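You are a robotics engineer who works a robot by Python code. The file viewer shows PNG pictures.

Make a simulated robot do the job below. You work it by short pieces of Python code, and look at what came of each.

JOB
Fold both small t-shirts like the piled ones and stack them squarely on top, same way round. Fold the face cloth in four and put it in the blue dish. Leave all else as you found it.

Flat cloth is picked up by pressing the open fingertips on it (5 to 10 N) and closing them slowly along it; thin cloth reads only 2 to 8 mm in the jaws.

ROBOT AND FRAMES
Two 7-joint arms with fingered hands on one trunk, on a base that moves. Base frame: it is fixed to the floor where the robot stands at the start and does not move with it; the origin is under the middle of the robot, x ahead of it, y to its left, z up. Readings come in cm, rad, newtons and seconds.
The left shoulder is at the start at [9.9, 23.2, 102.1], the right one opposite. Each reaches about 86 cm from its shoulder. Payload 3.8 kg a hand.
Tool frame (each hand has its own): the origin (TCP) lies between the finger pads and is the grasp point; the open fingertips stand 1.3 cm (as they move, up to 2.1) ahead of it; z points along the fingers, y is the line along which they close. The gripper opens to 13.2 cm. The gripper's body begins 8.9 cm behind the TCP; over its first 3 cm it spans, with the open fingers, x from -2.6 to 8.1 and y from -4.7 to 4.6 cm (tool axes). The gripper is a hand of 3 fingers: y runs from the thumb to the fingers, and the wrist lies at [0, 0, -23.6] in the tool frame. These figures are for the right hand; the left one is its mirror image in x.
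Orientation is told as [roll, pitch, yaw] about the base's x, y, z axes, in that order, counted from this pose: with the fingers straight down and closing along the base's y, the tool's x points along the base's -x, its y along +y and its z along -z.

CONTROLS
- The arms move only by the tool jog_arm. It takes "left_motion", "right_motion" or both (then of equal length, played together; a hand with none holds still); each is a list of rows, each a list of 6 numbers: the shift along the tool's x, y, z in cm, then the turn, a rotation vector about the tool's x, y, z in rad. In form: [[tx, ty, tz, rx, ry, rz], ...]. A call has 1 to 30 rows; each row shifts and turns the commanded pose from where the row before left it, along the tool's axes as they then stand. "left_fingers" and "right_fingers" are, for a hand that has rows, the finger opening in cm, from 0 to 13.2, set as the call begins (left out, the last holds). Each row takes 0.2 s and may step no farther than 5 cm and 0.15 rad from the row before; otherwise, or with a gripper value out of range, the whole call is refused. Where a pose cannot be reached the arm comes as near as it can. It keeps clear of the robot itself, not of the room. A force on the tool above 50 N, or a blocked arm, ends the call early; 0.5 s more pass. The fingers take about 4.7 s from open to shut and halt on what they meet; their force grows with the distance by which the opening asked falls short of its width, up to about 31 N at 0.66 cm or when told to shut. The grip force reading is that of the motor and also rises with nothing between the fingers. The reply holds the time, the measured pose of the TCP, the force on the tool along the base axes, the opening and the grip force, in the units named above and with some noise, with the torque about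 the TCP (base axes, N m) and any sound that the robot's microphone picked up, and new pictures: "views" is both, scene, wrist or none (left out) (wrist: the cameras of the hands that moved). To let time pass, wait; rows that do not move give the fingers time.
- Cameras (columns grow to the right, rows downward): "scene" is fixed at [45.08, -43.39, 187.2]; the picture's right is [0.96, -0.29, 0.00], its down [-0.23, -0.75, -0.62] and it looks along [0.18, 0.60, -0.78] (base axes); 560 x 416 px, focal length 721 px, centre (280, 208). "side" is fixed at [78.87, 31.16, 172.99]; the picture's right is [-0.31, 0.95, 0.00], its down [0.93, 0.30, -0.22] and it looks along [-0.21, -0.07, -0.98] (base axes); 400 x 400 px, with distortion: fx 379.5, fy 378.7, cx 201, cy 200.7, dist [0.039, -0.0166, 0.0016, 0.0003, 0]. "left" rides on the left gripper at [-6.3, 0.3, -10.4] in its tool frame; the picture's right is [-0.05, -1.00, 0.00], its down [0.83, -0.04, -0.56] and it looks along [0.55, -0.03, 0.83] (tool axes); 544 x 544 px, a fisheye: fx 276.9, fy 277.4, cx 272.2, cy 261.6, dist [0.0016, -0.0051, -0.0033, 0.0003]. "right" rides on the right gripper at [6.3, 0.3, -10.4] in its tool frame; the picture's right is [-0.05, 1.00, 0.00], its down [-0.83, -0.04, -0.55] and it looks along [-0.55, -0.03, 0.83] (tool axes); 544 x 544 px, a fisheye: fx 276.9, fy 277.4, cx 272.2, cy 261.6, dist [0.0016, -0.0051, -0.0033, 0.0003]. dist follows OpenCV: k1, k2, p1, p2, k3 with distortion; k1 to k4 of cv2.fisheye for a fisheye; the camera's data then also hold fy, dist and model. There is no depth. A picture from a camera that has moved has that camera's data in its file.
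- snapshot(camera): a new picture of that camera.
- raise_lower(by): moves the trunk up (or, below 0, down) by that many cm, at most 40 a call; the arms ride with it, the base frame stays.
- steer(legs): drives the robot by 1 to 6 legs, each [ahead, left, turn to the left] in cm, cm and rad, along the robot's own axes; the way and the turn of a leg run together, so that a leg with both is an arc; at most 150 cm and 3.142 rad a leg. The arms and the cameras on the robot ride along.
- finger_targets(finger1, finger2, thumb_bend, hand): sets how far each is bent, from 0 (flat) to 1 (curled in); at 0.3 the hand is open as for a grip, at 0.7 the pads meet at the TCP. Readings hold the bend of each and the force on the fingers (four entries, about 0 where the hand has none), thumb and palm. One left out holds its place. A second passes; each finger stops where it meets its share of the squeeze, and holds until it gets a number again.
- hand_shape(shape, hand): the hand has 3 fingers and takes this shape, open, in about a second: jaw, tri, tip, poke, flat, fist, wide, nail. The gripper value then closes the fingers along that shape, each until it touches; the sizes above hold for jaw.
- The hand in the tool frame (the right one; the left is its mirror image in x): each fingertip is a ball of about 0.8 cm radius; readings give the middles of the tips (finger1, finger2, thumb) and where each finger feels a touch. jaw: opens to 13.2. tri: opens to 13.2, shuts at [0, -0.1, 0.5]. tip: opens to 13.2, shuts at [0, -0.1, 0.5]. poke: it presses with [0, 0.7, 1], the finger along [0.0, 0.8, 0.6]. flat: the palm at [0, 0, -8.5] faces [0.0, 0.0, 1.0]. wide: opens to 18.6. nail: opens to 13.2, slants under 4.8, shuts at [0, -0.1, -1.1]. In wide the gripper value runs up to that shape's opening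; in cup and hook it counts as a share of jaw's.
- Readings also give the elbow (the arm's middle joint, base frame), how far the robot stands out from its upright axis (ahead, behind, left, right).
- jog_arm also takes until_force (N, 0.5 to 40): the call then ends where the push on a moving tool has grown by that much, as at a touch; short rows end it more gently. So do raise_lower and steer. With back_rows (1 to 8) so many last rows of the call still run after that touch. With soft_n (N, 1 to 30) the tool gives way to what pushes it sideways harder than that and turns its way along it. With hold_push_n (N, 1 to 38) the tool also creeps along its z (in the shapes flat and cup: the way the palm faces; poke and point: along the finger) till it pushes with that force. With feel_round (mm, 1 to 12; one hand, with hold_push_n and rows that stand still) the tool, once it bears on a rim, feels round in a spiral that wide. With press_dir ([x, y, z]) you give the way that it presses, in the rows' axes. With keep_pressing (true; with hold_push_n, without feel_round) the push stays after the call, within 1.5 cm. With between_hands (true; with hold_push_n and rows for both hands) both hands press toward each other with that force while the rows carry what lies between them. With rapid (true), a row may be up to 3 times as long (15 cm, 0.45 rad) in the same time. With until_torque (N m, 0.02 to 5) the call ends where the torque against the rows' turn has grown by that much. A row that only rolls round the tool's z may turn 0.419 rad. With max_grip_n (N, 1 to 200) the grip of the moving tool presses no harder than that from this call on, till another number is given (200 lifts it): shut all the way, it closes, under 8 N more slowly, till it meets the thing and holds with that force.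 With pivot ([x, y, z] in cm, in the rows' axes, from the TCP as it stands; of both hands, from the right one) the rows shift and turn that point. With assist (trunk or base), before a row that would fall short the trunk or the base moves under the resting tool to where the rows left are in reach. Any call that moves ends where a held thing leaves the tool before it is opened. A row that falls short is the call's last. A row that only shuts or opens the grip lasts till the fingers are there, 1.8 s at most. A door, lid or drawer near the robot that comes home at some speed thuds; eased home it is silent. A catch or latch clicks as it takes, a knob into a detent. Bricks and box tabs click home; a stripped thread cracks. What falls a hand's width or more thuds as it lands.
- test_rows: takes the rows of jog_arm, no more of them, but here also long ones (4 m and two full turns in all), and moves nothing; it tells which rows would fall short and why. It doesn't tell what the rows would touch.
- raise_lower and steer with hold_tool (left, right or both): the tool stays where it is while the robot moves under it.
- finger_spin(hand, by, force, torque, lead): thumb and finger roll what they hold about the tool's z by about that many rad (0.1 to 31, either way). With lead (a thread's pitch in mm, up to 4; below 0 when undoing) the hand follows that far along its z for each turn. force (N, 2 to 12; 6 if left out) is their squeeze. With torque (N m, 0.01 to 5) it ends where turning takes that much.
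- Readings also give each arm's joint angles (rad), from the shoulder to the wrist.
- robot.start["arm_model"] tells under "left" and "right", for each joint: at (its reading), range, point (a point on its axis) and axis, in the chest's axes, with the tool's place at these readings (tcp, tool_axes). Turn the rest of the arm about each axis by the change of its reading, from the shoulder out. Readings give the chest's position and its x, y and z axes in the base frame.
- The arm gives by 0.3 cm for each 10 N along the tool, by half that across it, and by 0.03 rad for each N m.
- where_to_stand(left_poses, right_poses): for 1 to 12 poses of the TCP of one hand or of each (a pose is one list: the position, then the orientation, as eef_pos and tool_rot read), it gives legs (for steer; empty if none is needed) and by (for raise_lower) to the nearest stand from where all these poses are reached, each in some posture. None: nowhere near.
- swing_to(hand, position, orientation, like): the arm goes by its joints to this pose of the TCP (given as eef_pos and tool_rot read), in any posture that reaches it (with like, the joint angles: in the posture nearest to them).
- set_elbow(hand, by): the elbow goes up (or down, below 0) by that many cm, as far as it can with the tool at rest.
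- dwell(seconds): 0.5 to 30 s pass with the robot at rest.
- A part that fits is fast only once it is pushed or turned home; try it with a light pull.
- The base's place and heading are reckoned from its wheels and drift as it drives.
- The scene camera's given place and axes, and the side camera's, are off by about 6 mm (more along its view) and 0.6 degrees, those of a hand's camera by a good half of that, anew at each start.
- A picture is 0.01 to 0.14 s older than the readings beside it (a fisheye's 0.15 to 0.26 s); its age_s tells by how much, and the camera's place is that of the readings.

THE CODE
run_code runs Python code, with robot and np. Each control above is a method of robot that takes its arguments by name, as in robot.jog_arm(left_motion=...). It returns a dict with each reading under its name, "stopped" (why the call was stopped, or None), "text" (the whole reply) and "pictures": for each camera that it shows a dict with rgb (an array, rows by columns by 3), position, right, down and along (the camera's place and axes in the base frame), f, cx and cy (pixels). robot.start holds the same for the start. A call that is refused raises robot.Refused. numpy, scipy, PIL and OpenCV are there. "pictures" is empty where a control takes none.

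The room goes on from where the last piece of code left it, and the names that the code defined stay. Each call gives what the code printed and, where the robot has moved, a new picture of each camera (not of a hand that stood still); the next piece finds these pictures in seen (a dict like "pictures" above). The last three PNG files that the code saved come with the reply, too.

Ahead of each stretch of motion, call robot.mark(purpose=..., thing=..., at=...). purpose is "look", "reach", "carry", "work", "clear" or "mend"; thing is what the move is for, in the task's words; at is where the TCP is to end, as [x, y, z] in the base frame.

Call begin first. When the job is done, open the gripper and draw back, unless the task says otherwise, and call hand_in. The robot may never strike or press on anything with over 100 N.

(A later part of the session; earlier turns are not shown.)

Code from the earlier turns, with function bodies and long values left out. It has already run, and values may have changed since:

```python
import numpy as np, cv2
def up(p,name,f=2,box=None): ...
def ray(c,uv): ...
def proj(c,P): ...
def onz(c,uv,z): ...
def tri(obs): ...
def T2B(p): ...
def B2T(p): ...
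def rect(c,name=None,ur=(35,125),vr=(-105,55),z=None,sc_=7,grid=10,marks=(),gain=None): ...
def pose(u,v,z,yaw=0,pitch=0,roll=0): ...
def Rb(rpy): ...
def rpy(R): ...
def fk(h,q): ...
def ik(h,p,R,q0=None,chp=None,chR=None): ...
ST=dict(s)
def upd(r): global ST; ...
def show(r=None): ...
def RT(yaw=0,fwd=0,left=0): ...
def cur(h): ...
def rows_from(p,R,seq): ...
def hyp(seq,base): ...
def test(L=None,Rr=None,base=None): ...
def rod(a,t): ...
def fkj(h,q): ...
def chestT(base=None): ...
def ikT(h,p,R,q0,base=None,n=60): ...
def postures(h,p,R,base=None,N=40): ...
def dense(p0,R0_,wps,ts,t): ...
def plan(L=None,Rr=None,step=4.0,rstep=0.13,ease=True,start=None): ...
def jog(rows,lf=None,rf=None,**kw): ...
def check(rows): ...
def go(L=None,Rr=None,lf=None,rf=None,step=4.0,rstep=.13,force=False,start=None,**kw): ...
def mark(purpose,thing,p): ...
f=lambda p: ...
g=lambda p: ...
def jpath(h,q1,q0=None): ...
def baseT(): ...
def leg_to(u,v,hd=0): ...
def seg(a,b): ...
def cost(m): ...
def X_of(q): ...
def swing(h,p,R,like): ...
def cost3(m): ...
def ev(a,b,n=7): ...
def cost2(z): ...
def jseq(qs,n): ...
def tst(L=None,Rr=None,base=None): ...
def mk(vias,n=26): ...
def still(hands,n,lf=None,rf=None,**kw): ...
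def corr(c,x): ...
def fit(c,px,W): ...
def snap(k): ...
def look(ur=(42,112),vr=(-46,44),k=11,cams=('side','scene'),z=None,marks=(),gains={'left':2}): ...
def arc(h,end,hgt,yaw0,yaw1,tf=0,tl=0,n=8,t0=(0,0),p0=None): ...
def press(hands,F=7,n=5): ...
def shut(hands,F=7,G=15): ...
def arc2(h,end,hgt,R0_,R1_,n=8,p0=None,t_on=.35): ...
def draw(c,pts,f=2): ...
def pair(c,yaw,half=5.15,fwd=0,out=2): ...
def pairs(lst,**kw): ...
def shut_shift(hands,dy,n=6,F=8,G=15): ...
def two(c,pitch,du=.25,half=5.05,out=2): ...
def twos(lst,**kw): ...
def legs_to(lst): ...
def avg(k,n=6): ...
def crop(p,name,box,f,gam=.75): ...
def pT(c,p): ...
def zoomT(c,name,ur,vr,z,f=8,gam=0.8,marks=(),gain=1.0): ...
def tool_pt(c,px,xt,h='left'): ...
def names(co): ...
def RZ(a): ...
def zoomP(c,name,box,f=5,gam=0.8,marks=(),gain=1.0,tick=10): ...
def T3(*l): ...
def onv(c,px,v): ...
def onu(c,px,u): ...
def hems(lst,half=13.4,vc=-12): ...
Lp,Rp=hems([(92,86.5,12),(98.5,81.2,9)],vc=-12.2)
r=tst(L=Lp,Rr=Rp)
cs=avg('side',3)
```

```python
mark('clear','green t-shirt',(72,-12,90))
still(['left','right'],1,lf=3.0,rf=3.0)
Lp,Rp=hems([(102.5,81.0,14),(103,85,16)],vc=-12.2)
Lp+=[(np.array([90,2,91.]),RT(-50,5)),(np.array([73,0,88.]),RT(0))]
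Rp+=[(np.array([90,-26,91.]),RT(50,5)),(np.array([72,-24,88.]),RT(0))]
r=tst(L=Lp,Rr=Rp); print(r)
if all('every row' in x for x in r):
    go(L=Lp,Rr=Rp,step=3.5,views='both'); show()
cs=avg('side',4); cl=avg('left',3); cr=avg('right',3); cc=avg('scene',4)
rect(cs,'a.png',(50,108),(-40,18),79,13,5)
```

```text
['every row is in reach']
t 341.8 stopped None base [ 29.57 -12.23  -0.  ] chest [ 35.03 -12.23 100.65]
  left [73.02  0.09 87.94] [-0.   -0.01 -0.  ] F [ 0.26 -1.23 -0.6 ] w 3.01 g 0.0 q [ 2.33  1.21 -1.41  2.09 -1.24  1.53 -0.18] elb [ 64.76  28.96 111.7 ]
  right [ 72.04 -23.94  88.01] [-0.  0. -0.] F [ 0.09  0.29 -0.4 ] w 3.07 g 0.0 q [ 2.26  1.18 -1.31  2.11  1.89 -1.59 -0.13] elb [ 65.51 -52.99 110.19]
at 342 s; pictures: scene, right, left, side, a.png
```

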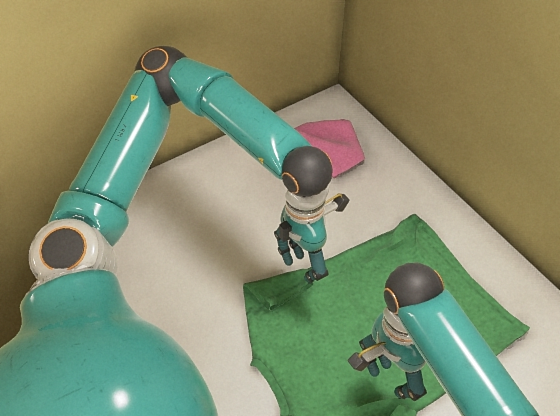

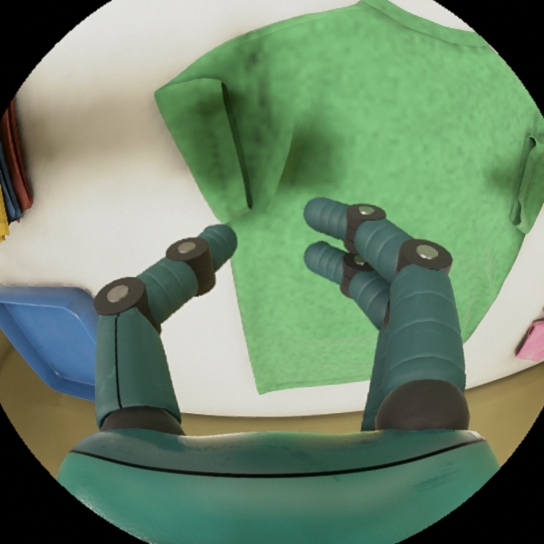

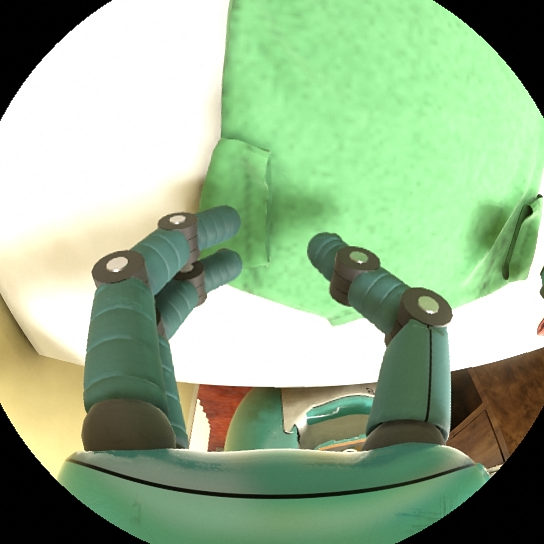

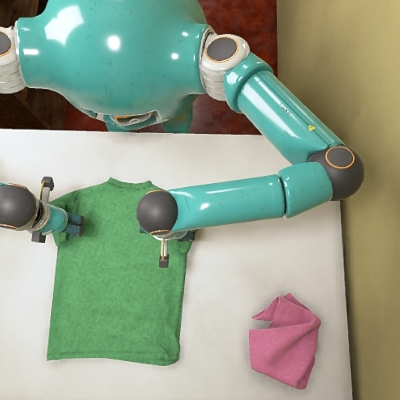

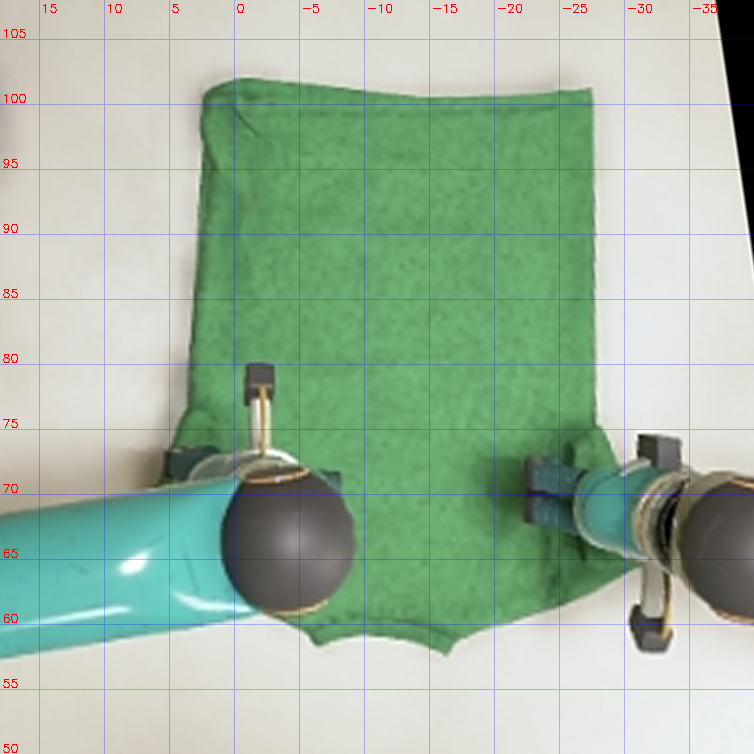

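```python
zoomP(cr,'a.png',(480,110,544,250),f=6,gam=0.8)
zoomP(cl,'b.png',(470,180,544,300),f=6,gam=1.3)
zoomP(cr,'c.png',(140,50,320,240),f=5,gam=0.8)
print('L cuff',T3((cl,(269,151)),(cr,(518,226))),T3((cl,(268,264)),(cr,(531,138))))
print('R cuff',T3((cr,(222,81)),(cl,(508,279))),T3((cr,(250,206)),(cl,(537,198))))
```

```text
L cuff (array([75.4,  0.5, 79.9]), [[-2.8, 4.8], [-2.3, 2.6]]) (array([66.3,  0.1, 79.4]), [[-0.9, 1.7], [-1.1, 0.9]])
R cuff (array([ 65.1, -27. ,  79.9]), [[-5.0, 12.7], [-4.8, 5.7]]) (array([ 74.8, -26.2,  79.4]), [[-5.5, 16.6], [-8.6, 7.1]])
at 342 s; pictures: a.png, b.png, c.png
```

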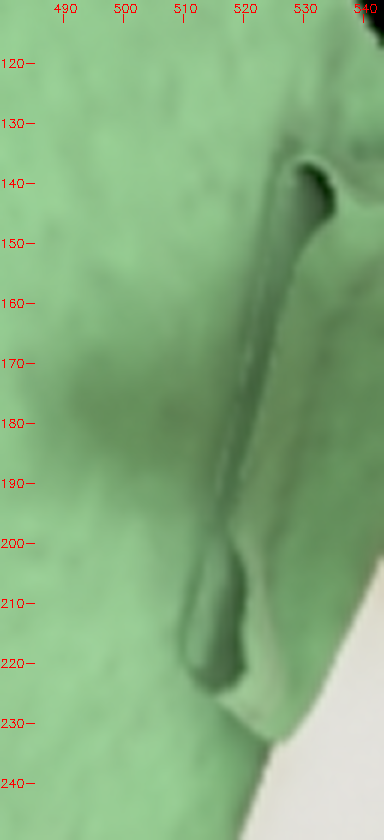

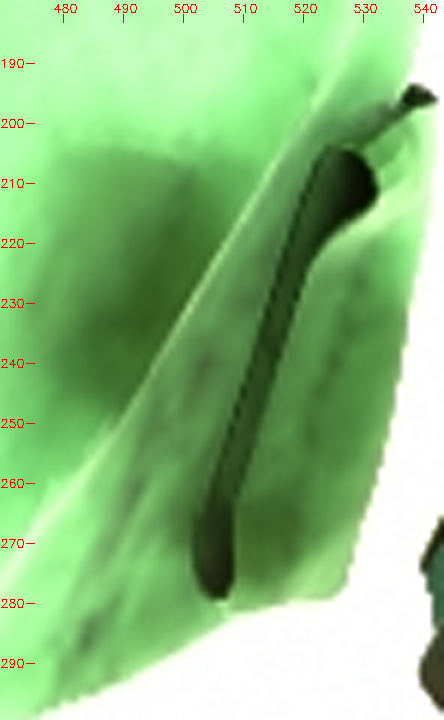

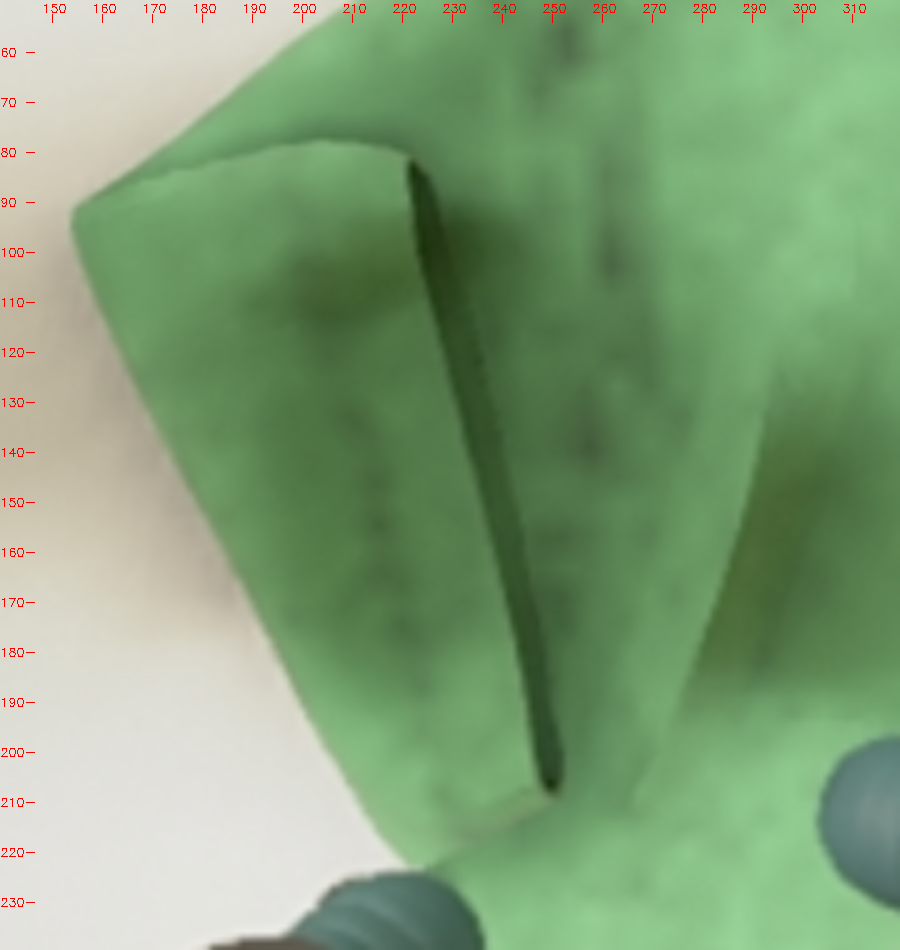

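```python
mark('work','green t-shirt sleeves',(74,-12,80.5))
Lp=[(np.array([70.2,-3.3,83.]),RT(-10)),(np.array([69.7,-3.4,80.45]),RT(-15))]
Rp=[(np.array([69.6,-23.2,83.]),RT(10)),(np.array([69.,-23.2,80.55]),RT(15))]
go(L=Lp,Rr=Rp,lf=1.3,rf=1.3,step=2.0)
Lp=[(np.array([74.3,11.5,80.45]),RT(-15)),(np.array([74.8,13,84.]),RT(-15))]
Rp=[(np.array([73.3,-36.,80.45]),RT(15)),(np.array([73.8,-37.5,84.]),RT(15))]
go(L=Lp,Rr=Rp,step=1.8,views='both'); show()
cs=avg('side',4); cl=avg('left',3); cr=avg('right',3); cc=avg('scene',4)
rect(cs,'a.png',(50,108),(-40,18),79,13,5)
```

```text
t 346.2 stopped None base [ 29.57 -12.23  -0.  ] chest [ 35.03 -12.23 100.68]
  left [74.81 12.97 84.09] [ 0.   -0.01 -0.26] F [ 0.08 -1.48 -0.4 ] w 1.25 g 0.1 q [ 2.15  1.55 -1.42  2.12 -1.34  1.5  -0.79] elb [ 57.26  37.3  109.1 ]
  right [ 73.71 -37.57  83.95] [ 0.   -0.01  0.26] F [-0.23  0.28 -0.5 ] w 1.22 g 0.1 q [ 2.07  1.57 -1.32  2.16  1.8  -1.52 -0.76] elb [ 56.64 -62.33 108.31]
at 346 s; pictures: scene, right, left, side, a.png
```

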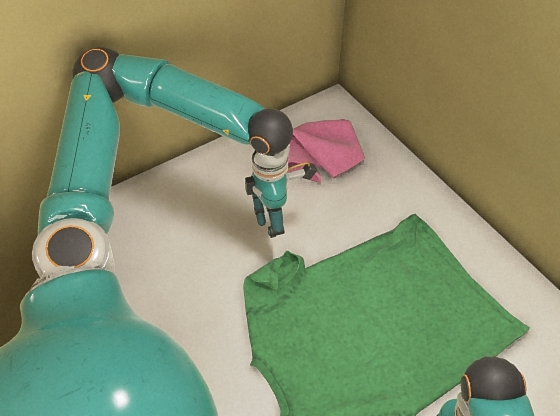

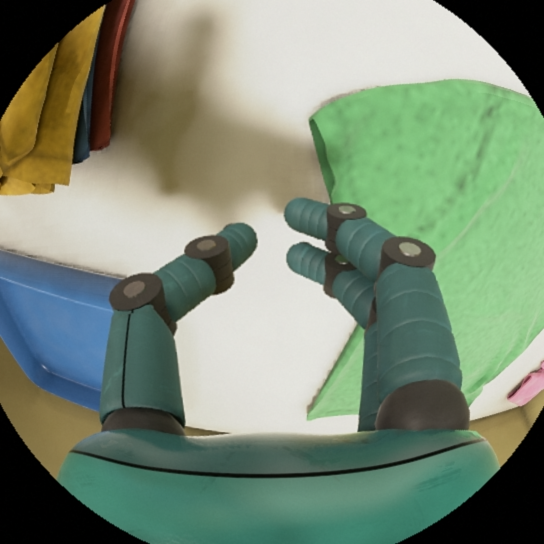

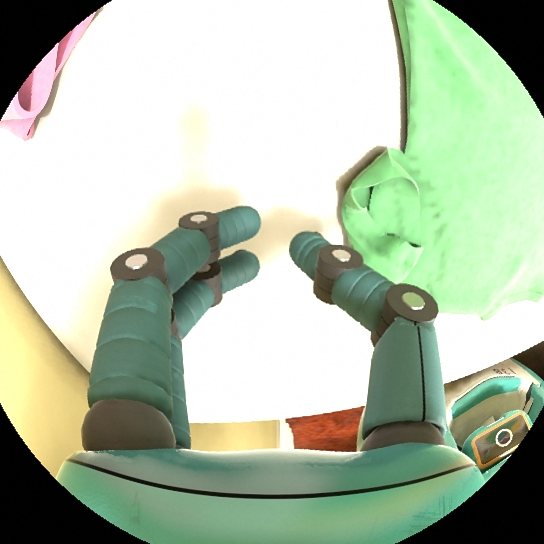

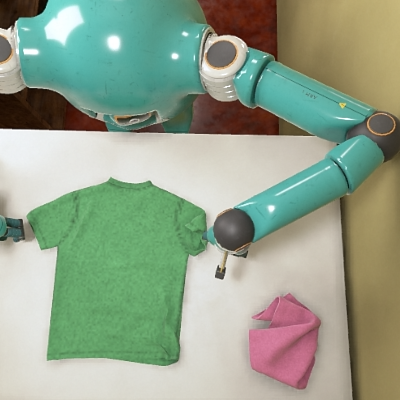

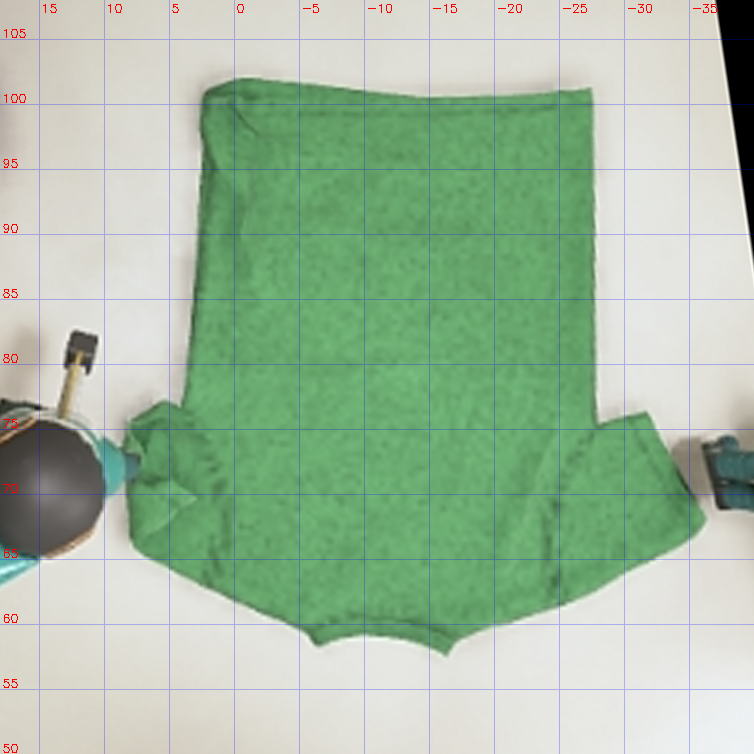

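```python
zoomP(cl,'a.png',(320,125,450,300),f=6,gam=1.6)
zoomP(cc,'b.png',(230,235,325,325),f=9,gam=0.8)
zoomP(cs,'c.png',(160,185,225,270),f=11,gam=0.8)
print('wall',[B2T(onz(cc,px,78.3)).round(1) for px in [(60,211),(338,85)]])
```

```text
wall [array([[44.7, 41.3, 78.3]]), array([[111.5,  41.1,  78.3]])]
at 346 s; pictures: a.png, b.png, c.png
```

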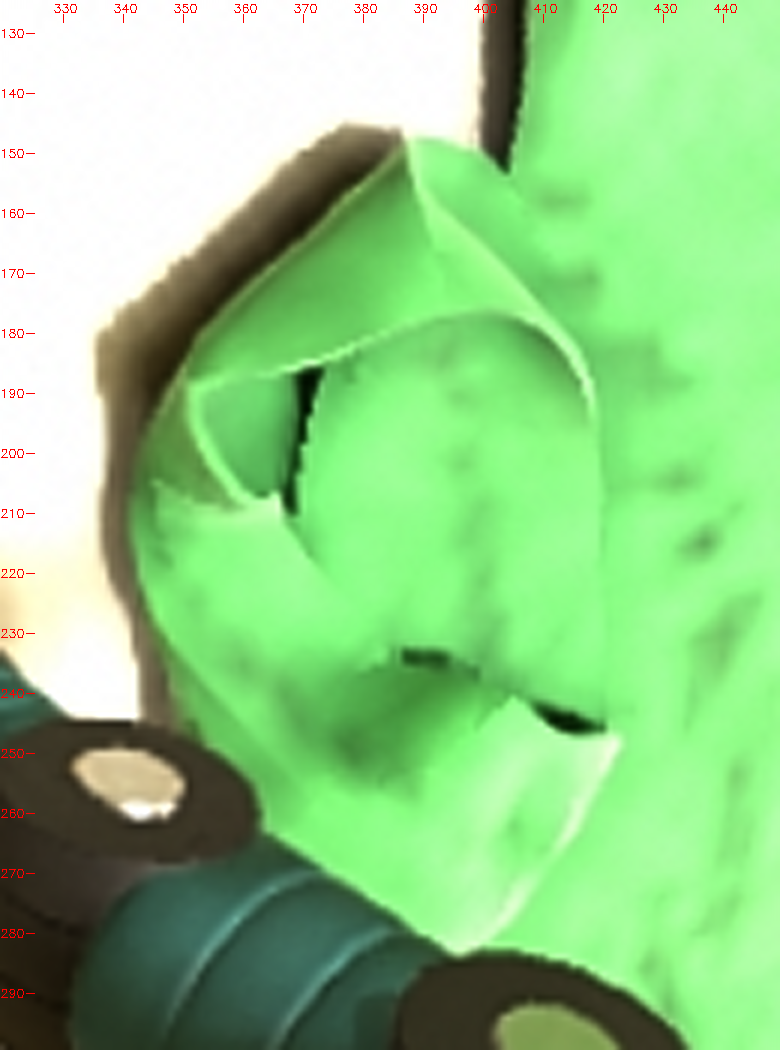

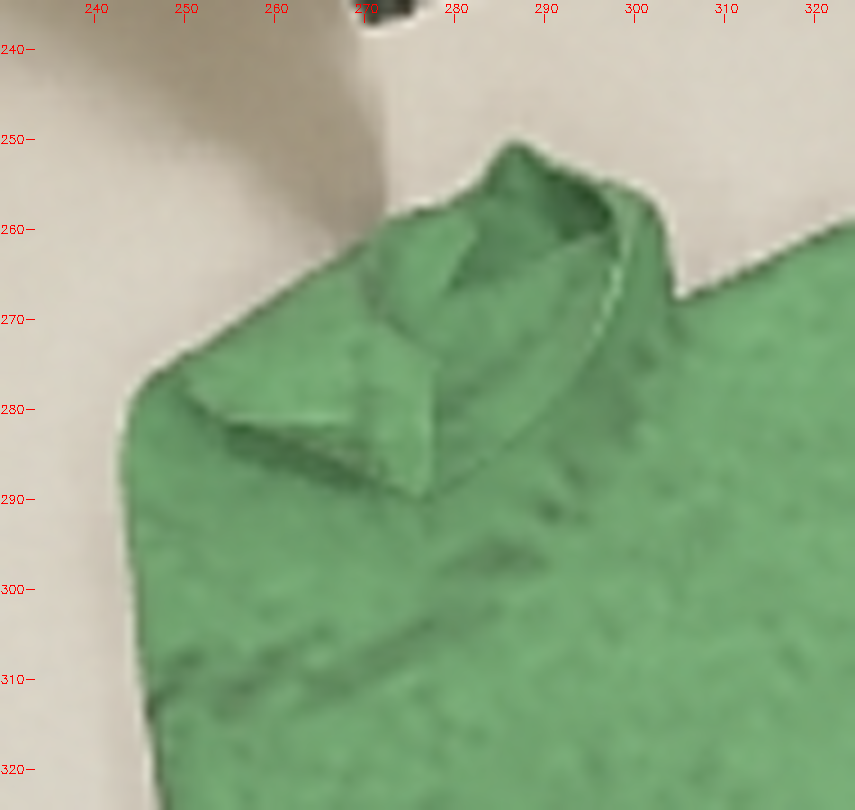

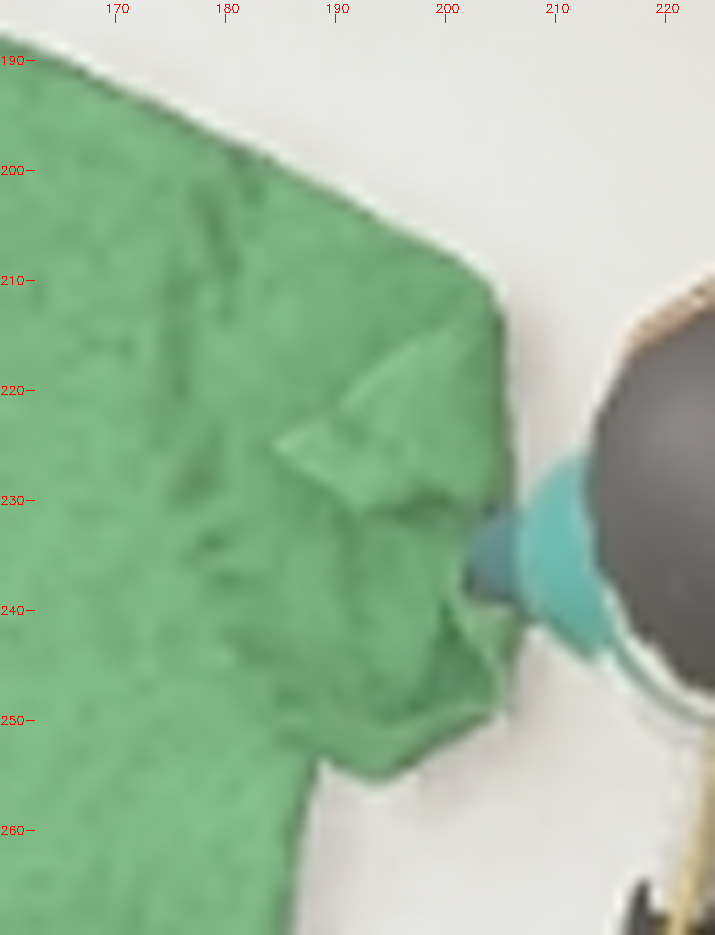

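```python
print('peak',T3((cl,(351,189)),(cc,(287,250))),T3((cl,(351,189)),(cs,(205,249))))
print('corner',T3((cl,(422,247)),(cc,(276,289)),(cs,(184.5,225))))
print('mid',T3((cl,(366,208)),(cc,(282,260))),T3((cl,(366,208)),(cs,(200,240))))
print('kink',T3((cl,(405,241)),(cc,(277,275)),(cs,(192,231))))
print('under',T3((cl,(388,147)),(cc,(302,257)),(cs,(194,255))))
print('inner edge',T3((cl,(395,177)),(cc,(298,260)),(cs,(195,250))))
rect(cl,'a.png',(60,105),(-15,15),79,20,5)
rect(cr,'b.png',(60,105),(-40,-10),79,20,5)
```

```text
peak (array([75.4,  8.3, 80.3]), [[-0.4, 0.6], [0.2, 0.0]]) (array([75.6,  8.2, 80.3]), [[1.5, -1.7], [0.4, -0.3]])
corner (array([69.7,  3. , 79. ]), [[-1.3, 2.0], [1.1, 0.3], [0.1, -0.0]])
mid (array([73.8,  7.3, 79.5]), [[-0.9, 1.2], [0.5, 0.1]]) (array([73.2,  6.9, 78.2]), [[0.4, -0.4], [0.1, -0.1]])
kink (array([71.2,  4.9, 79.9]), [[-1.6, 1.0], [1.2, 0.1], [0.1, -0.4]])
under (array([77.2,  5.7, 79.6]), [[0.8, 4.3], [1.2, 0.5], [0.8, 0.5]])
inner edge (array([75.9,  5.6, 80.1]), [[-0.6, -1.7], [-0.4, -0.3], [-0.4, -0.2]])
at 346 s; pictures: a.png, b.png
```

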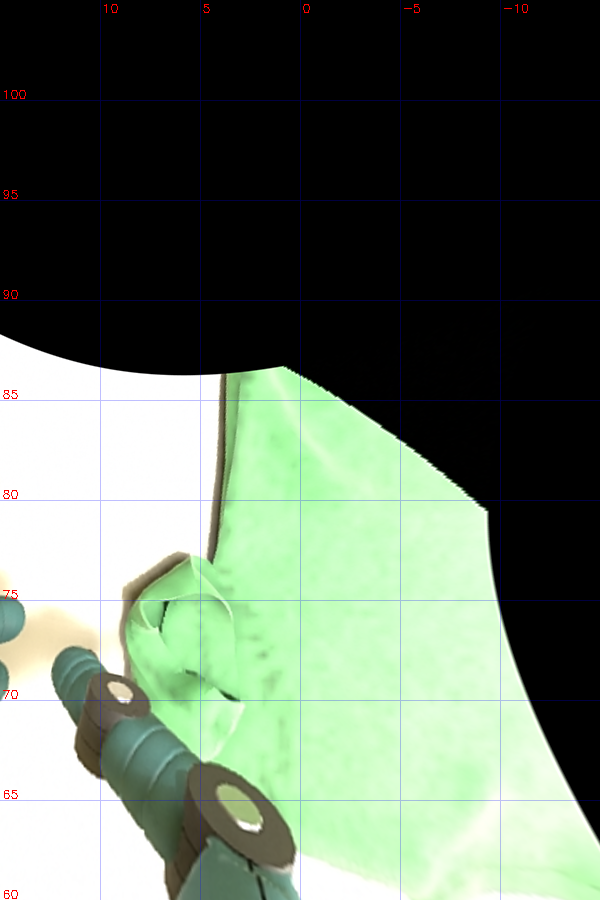

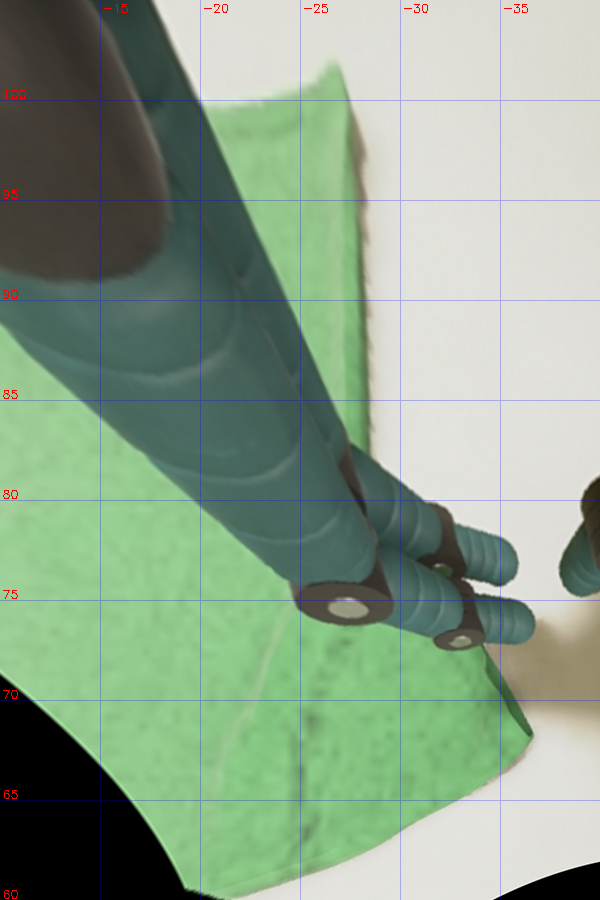

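```python
Rg=RT(-15,0,22)
off=Rg@np.array([-0.05,-1.45,0.45]); print(off)
a_=np.array([71.6,4.2,80.0])-off; b_=np.array([74.3,12.3,79.6])-off
Lp=[(np.array([72.5,8,85.]),RT(-15,0,15)),(a_+[0,0,2.2],Rg),(a_,Rg)]
Rp=[(np.array([73,-31,85.]),RT(20)),(np.array([72,-24,83.]),RT(25)),(np.array([72,-23.5,80.1]),RT(25))]
print(tst(L=Lp+[(b_,Rg)],Rr=Rp+[Rp[-1]]))
print(ikT('left',b_,Rg,np.array(ST['left_joint angles']))[2][3])
mark('mend','green t-shirt left sleeve',tuple(b_))
go(L=Lp,Rr=Rp,step=3)
press(['left','right'],2.5,3); show()
pl,_=cur('left'); pr,Rr_=cur('right')
b_[2]=pl[2]-0.2
go(L=[(b_,Rg)],Rr=[(pr,Rr_)],step=1.2,hold_push_n=2.5,views='both'); show()
cs=avg('side',4); cl=avg('left',3)
rect(cs,'a.png',(50,108),(-40,18),79,13,5)
```

```text
[-0.33 -1.14 -0.95]
['every row is in reach']
[ 63.72  31.88 107.94]
t 352.3 stopped None base [ 29.59 -12.23  -0.  ] chest [ 35.05 -12.24 100.59]
  left [71.99  5.55 80.51] [ 0.38  0.1  -0.25] F [ 1.17 -2.02  0.5 ] w 1.25 g 0.1 q [ 2.24  1.06 -1.56  2.13 -1.45  1.74 -0.3 ] elb [ 67.84  25.54 108.49]
  right [ 72.05 -23.41  79.82] [0.   0.   0.43] F [ 0.1  -0.03  3.1 ] w 1.23 g 0.1 q [ 2.12  1.13 -1.4   2.16  1.7  -1.46 -0.51] elb [ 66.75 -52.76 106.29]
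t 354.3 stopped None base [ 29.59 -12.23  -0.  ] chest [ 35.05 -12.24 100.59]
  left [74.54 13.02 81.39] [ 0.37  0.1  -0.24] F [ 0.66 -1.97 -0.6 ] w 1.25 g 0.0 q [ 2.2   1.28 -1.55  2.12 -1.51  1.74 -0.54] elb [ 63.77  31.58 108.62]
  right [ 72.06 -23.42  79.81] [0.   0.   0.43] F [-0.13  0.25  2.4 ] w 1.38 g 0.1 q [ 2.12  1.13 -1.4   2.16  1.7  -1.46 -0.52] elb [ 66.75 -52.76 106.29]
at 355 s; pictures: scene, right, left, side, a.png
```

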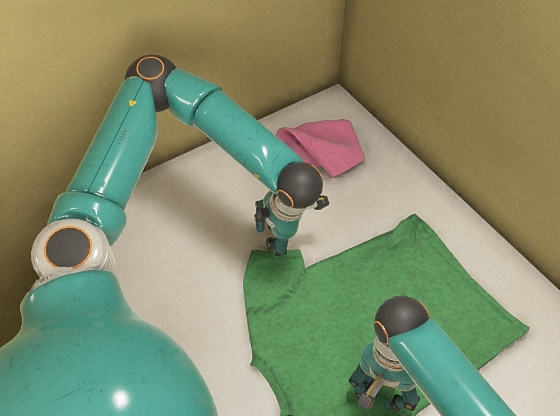

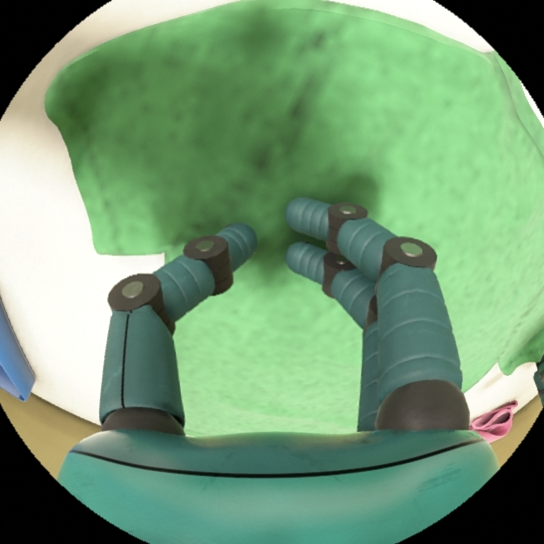

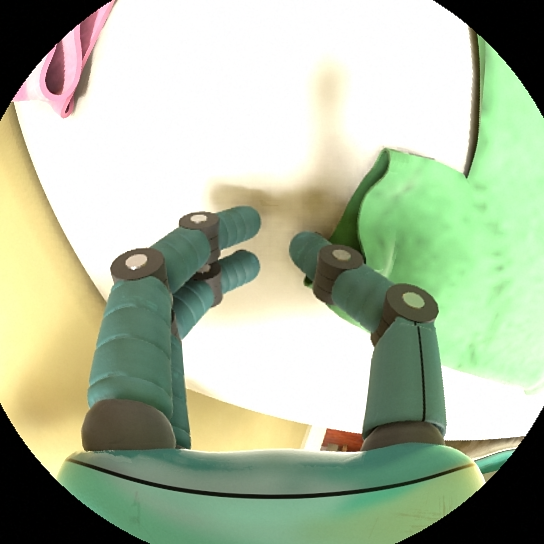

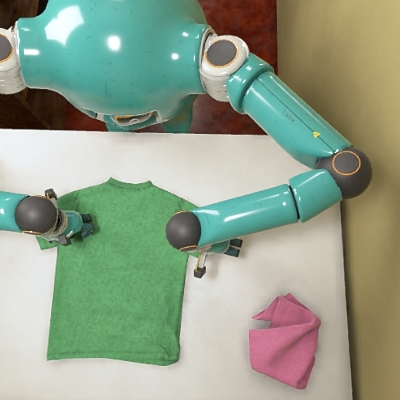

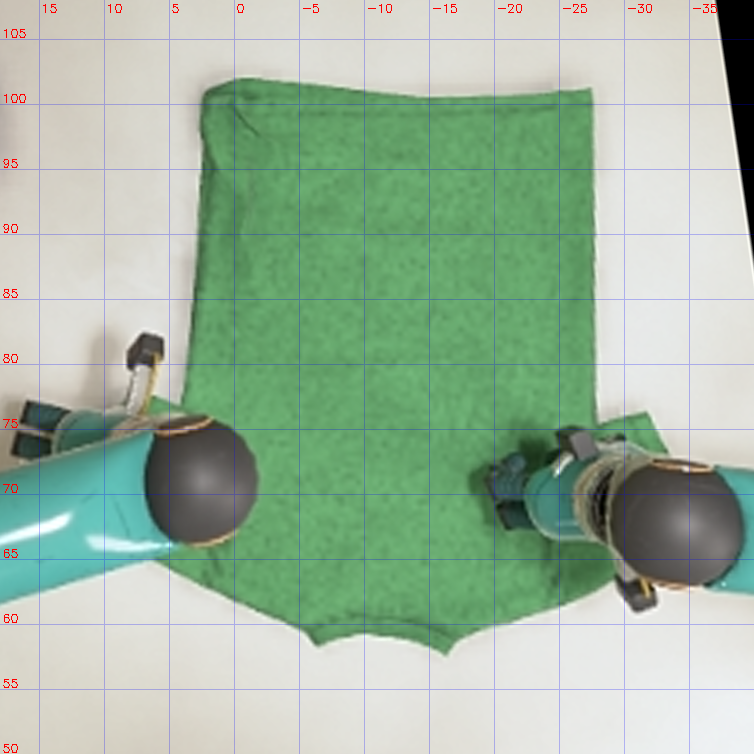

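```python
rect(cl,'a.png',(60,90),(-5,20),79,24,5)
A3=lambda *a: np.array(a,float)
# right fold: right hand far, left hand near
Lp=[(A3(73,5,88),RT(0,0,10)),(A3(72,-20,88),RT(20)),(A3(71.2,-31.7,84),RT(28)),(A3(71.2,-31.7,80),RT(28)),(A3(71,-21,91),RT(20)),(A3(71,-9,82),RT(0))]
Rp=[(A3(76,-26,86),RT(20)),(A3(90,-27,88),RT(10)),(A3(97.5,-25,84),RT(0)),(A3(97.5,-25,80),RT(0)),(A3(97.5,-21,86),RT(0)),(A3(97.5,-15,82),RT(0))]
for k in range(2,7): print(k,tst(L=Lp[:k],Rr=Rp[:k]))
Lp=[(A3(80,10,88),RT(30,0,10)),(A3(92,3,88),RT(120)),(A3(97.5,0,84),RT(180)),(A3(97.5,0,80),RT(180)),(A3(97.5,-4,86),RT(180)),(A3(97.5,-9,82),RT(180))]
Rp=[(A3(72,-20,86),RT(50)),(A3(72,-5,88),RT(110)),(A3(72,7.5,84),RT(148)),(A3(72,7.5,80),RT(148)),(A3(72,-3,91),RT(148)),(A3(72,-15,82),RT(148))]
for k in range(2,7): print(k,tst(L=Lp[:k],Rr=Rp[:k]))
```

```text
2 ['every row is in reach']
3 ['right hand would fall short: row 3 (row 3: the arm would meet the other arm; short by 1.0 cm and 0.017 rad; another posture of the arm reaches the last pose; with assist the robot looks for ']
4 ['left hand would fall short: row 4 (row 4: the arm would meet the other arm; short by 3.1 cm and 0.0 rad; the last pose is in reach with the trunk moved by -20.0 cm; with assist the robot loo', 'right hand would fall short: row 3, 4 (row 3: the arm would meet the other arm; short by 1.0 cm and 0.017 rad; another posture of the arm reaches the last pose; with assist the robot looks f']
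5 ['left hand would fall short: row 4 (row 4: the arm would meet the other arm; short by 3.1 cm and 0.0 rad; the last pose is in reach with the trunk moved by -15.0 cm; with assist the robot loo', 'right hand would fall short: row 3, 4 (row 3: the arm would meet the other arm; short by 1.0 cm and 0.017 rad; another posture of the arm reaches the last pose; with assist the robot looks f']
6 ['left hand would fall short: row 4 (row 4: the arm would meet the other arm; short by 3.1 cm and 0.0 rad; another posture of the arm reaches the last pose; with assist the robot looks for a p', 'right hand would fall short: row 3, 4 (row 3: the arm would meet the other arm; short by 1.0 cm and 0.017 rad; another posture of the arm reaches the last pose; with assist the robot looks f']
2 ['every row is in reach']
3 ['left hand would fall short: row 3 (row 3: the arm would meet the other arm; short by 1.0 cm and 0.14 rad; another posture of the arm reaches the last pose; with assist the robot looks for a ', 'right hand would fall short: row 3 (row 3: the arm would meet the other arm; short by 0.9 cm and 0.052 rad; the last pose is in reach with the trunk moved by -20.0 cm; with assist the robot ']
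4 ['left hand would fall short: row 3, 4 (row 3: the arm would meet the other arm; short by 1.0 cm and 0.14 rad; another posture of the arm reaches the last pose; with assist the robot looks for', 'right hand would fall short: row 3, 4 (row 3: the arm would meet the other arm; short by 0.9 cm and 0.052 rad; the last pose is in reach with the trunk moved by -20.0 cm; with assist the rob']
5 ['left hand would fall short: row 3, 4 (row 3: the arm would meet the other arm; short by 1.0 cm and 0.14 rad; another posture of the arm reaches the last pose; with assist the robot looks for', 'right hand would fall short: row 3, 4 (row 3: the arm would meet the other arm; short by 0.9 cm and 0.052 rad; the last pose is in reach with the trunk moved by -10.0 cm; with assist the rob']
6 ['left hand would fall short: row 3, 4 (row 3: the arm would meet the other arm; short by 1.0 cm and 0.14 rad; another posture of the arm reaches the last pose; with assist the robot looks for', 'right hand would fall short: row 3, 4 (row 3: the arm would meet the other arm; short by 0.9 cm and 0.052 rad; another posture of the arm reaches the last pose; with assist the robot looks f']
at 355 s; pictures: scene, side, a.png
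```

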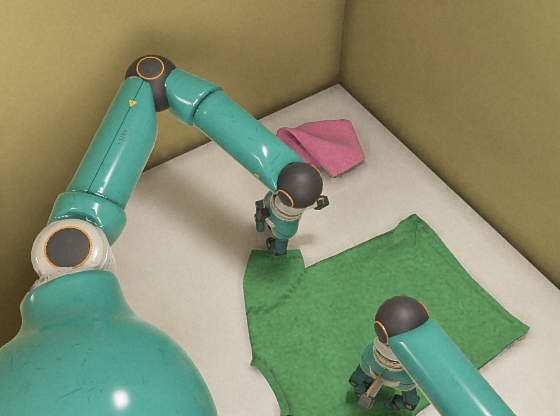

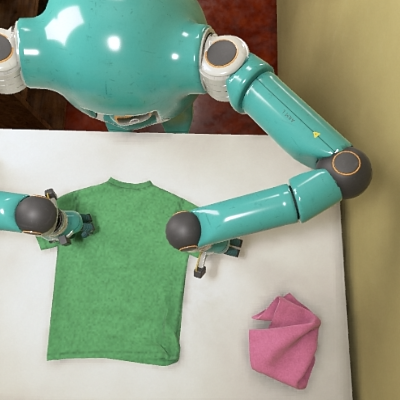

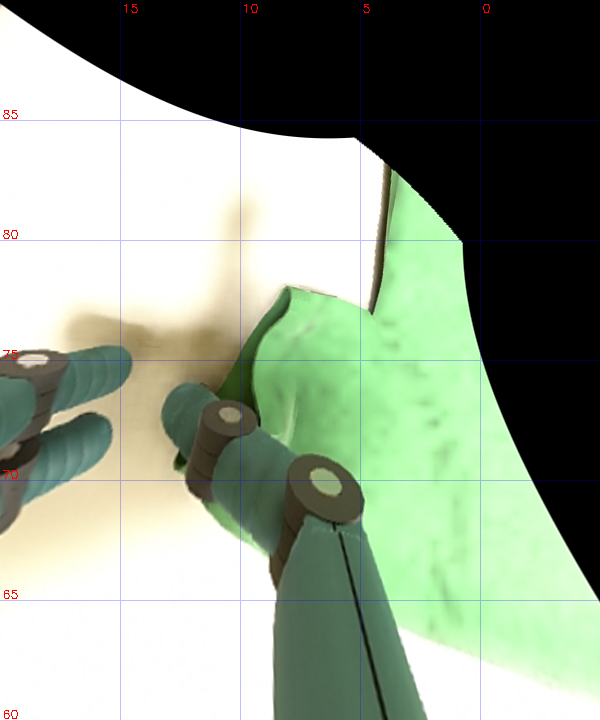

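```python
oL=A3(0.6,0.5,0); oR=A3(0.3,-0.4,0)
Lp=[(A3(74,11,87),RT(15,0,15)),(A3(73,8,87),RT(95,0,5)),(A3(72.5,8.1,83.5)+oL,RT(148))]
Rp=[(A3(72,-24,84),RT(25)),(A3(71.5,-29,85),RT(27)),(A3(71.1,-32.2,83.5)+oR,RT(29))]
r=tst(L=Lp+[(A3(72.5,8.1,80)+oL,RT(148)),(A3(72,-3,88),RT(170)),(A3(72,-12,82),RT(192))],Rr=Rp+[Rp[-1]]*3); print(r)
print(ikT('left',Lp[-1][0],RT(60),np.array(ST['left_joint angles']))[2][3])
mark('reach','green t-shirt sleeves',(72.5,8.1,80))
go(L=Lp,Rr=Rp,lf=3.5,rf=3.5,rstep=0.145,views='wrist'); show()
cl=avg('left',3); cr=avg('right',3)
rect(cl,'a.png',(60,85),(-5,20),79,24,5); rect(cr,'b.png',(60,85),(-43,-18),79,24,5)
```

```text
['every row is in reach']
[ 59.72  35.22 109.6 ]
t 360.3 stopped None base [ 29.59 -12.22  -0.  ] chest [ 35.05 -12.23 100.7 ]
  left [73.13  8.58 83.41] [-0.01 -0.    2.58] F [ 0.46 -1.6  -0.9 ] w 3.46 g 0.0 q [ 2.32  1.45 -1.61  2.18 -1.32  1.42  2.21] elb [ 59.64  34.82 111.1 ]
  right [ 71.44 -32.57  83.44] [-0.   0.   0.5] F [-0.16  0.15 -0.3 ] w 3.58 g 0.0 q [ 2.11  1.45 -1.34  2.24  1.79 -1.51 -0.81] elb [ 59.85 -60.05 108.3 ]
at 360 s; pictures: scene, right, left, side, a.png, b.png
```

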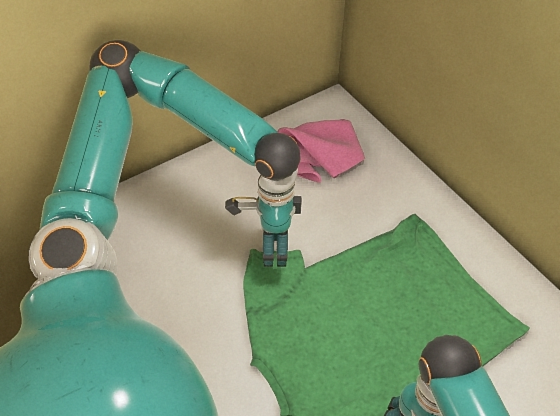

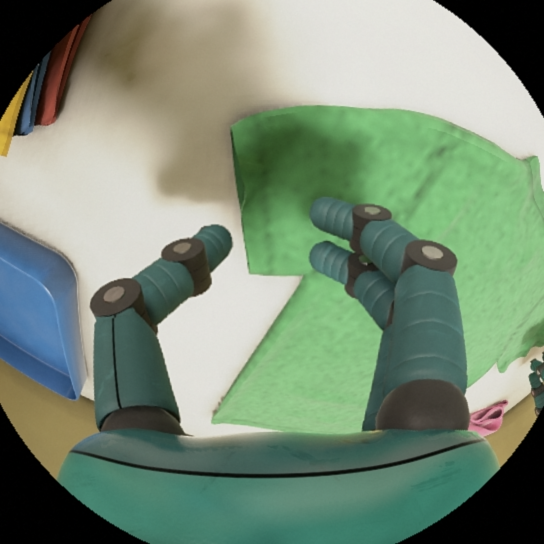

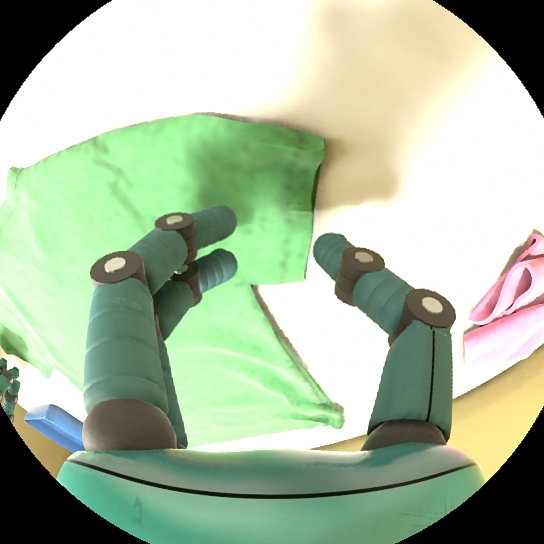

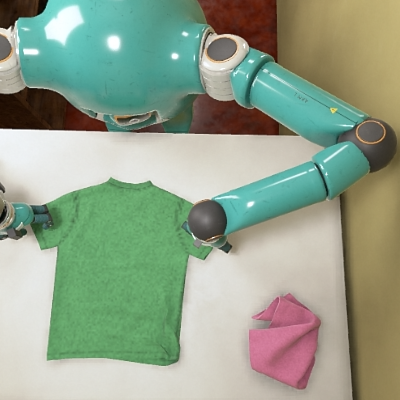

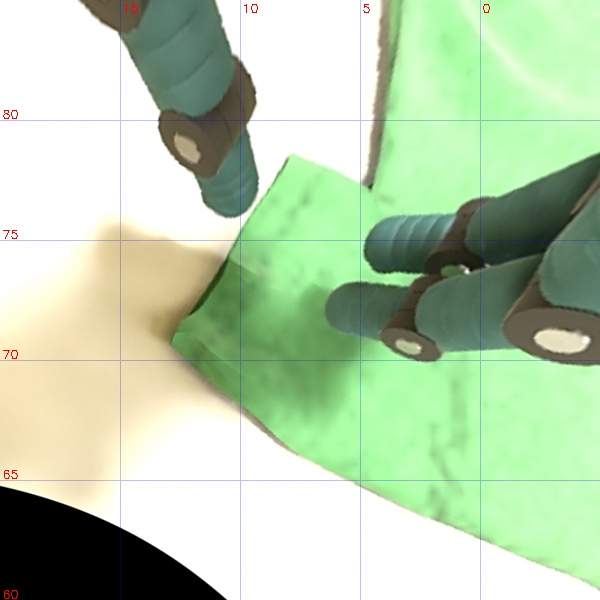

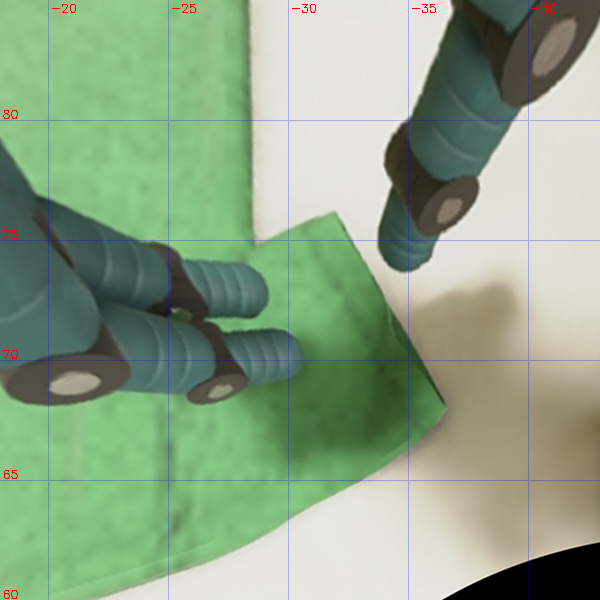

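```python
go(L=[(A3(73.4,8.8,80.2),RT(148))],Rr=[(A3(71.2,-32.55,80.2),RT(29))],step=2)
press(['left','right'],7,3)
shut_shift(['left','right'],1.6); show()
cl=avg('left',2); cr=avg('right',2)
zoomP(cl,'a.png',(150,100,430,380),f=2,gam=1.3,tick=40); zoomP(cr,'b.png',(130,100,410,380),f=2,gam=0.8,tick=40)
```

```text
left tips [[-1.09, 0.68, 0.55], [1.29, 0.72, 0.53], [-0.02, -0.73, 0.45]] 0.0 15.4
right tips [[1.2, 0.71, 0.46], [-1.19, 0.69, 0.46], [0.02, -0.59, 0.42]] 0.0 14.9
t 365.1 stopped None base [ 29.52 -12.21  -0.  ] chest [ 34.98 -12.22 100.68]
  left [72.56  7.37 79.7 ] [0.   0.01 2.58] F [-0.31 -2.41  6.5 ] w 0.0 g 15.4 q [ 2.24  1.41 -1.62  2.22 -1.41  1.33  2.27] elb [ 60.87  34.36 109.6 ]
  right [ 70.35 -31.15  79.71] [0.   0.   0.51] F [-0.14  1.61  6.6 ] w 0.0 g 14.9 q [ 2.04  1.4  -1.36  2.29  1.7  -1.45 -0.73] elb [ 61.09 -59.41 106.51]
at 365 s; pictures: scene, right, left, side, a.png, b.png
```

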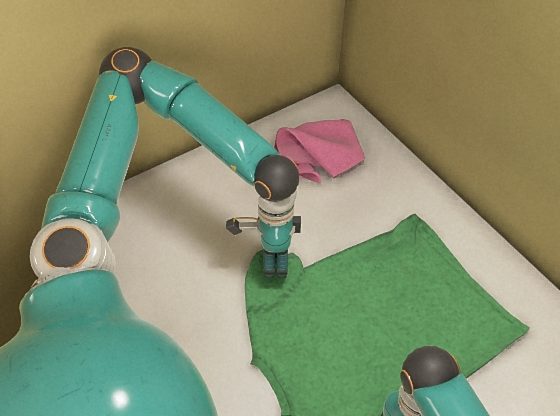

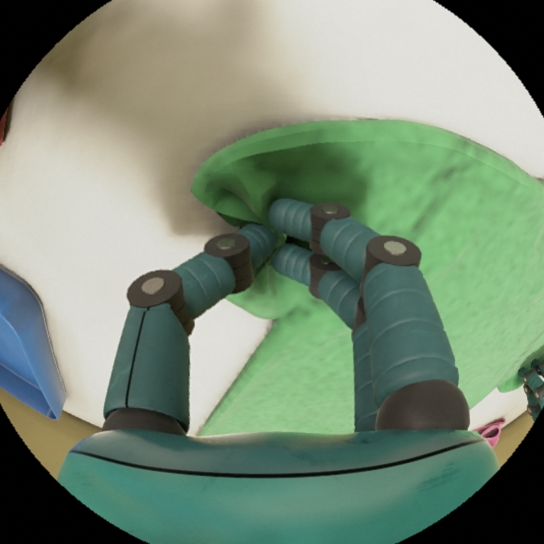

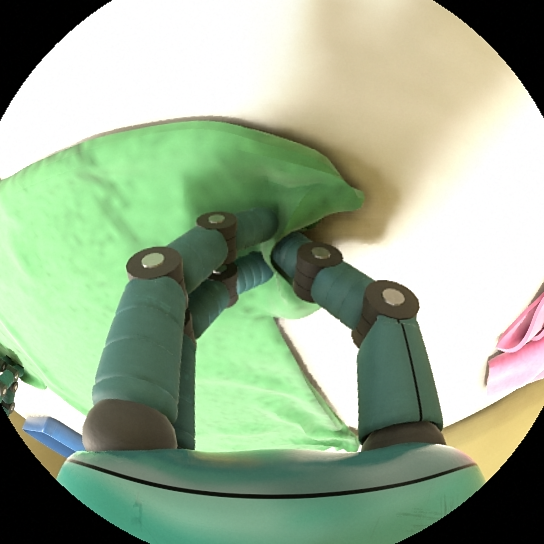

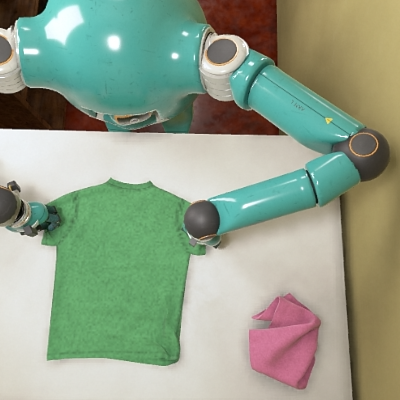

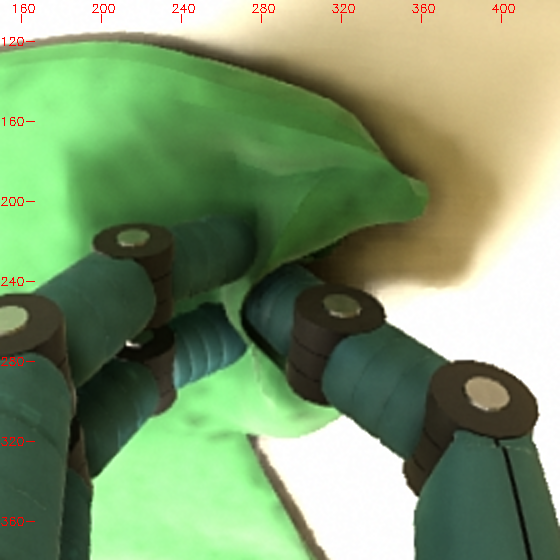

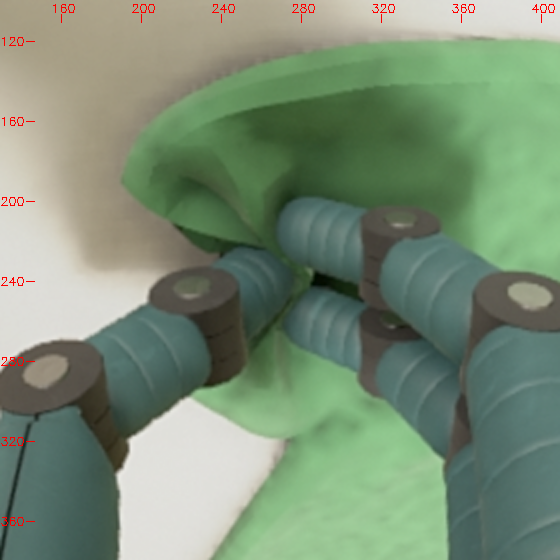

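```python
mark('work','green t-shirt left sleeve',(72.2,-11.3,82.2))
Lp=[(A3(72.5,6.2,84),RT(152)),(A3(72.4,2,87.5),RT(163,0,3)),(A3(72.3,-3,88.3),RT(175,0,6)),(A3(72.2,-7.5,86.3),RT(185,0,8)),(A3(72.2,-11.3,82.4),RT(192,0,8))]
r=tst(L=Lp); print(r)
go(L=Lp,step=2.3,views='both'); show()
cs=avg('side',3); cl=avg('left',3); cc=avg('scene',3)
rect(cs,'a.png',(50,108),(-40,18),79,12,5); rect(cc,'b.png',(50,108),(-40,18),79.5,12,5); rect(cl,'c.png',(55,90),(-25,10),79.5,18,5)
```

```text
['every row is in reach']
t 368.0 stopped None base [ 29.56 -12.19  -0.  ] chest [ 35.02 -12.2  100.72]
  left [ 72.26 -11.27  81.99] [-0.14  0.03 -2.93] F [ 0.06 -1.9  -0.1 ] w 0.0 g 15.3 q [ 2.96  0.5  -2.3   1.85 -0.72  0.92  3.01] elb [ 62.15   5.64 124.8 ]
  right [ 70.35 -31.11  79.69] [-0.    0.    0.51] F [-1.15 -0.7   8.8 ] w 0.0 g 14.7 q [ 2.04  1.4  -1.36  2.29  1.69 -1.45 -0.73] elb [ 61.14 -59.3  106.52]
at 368 s; pictures: scene, left, side, a.png, b.png, c.png
```

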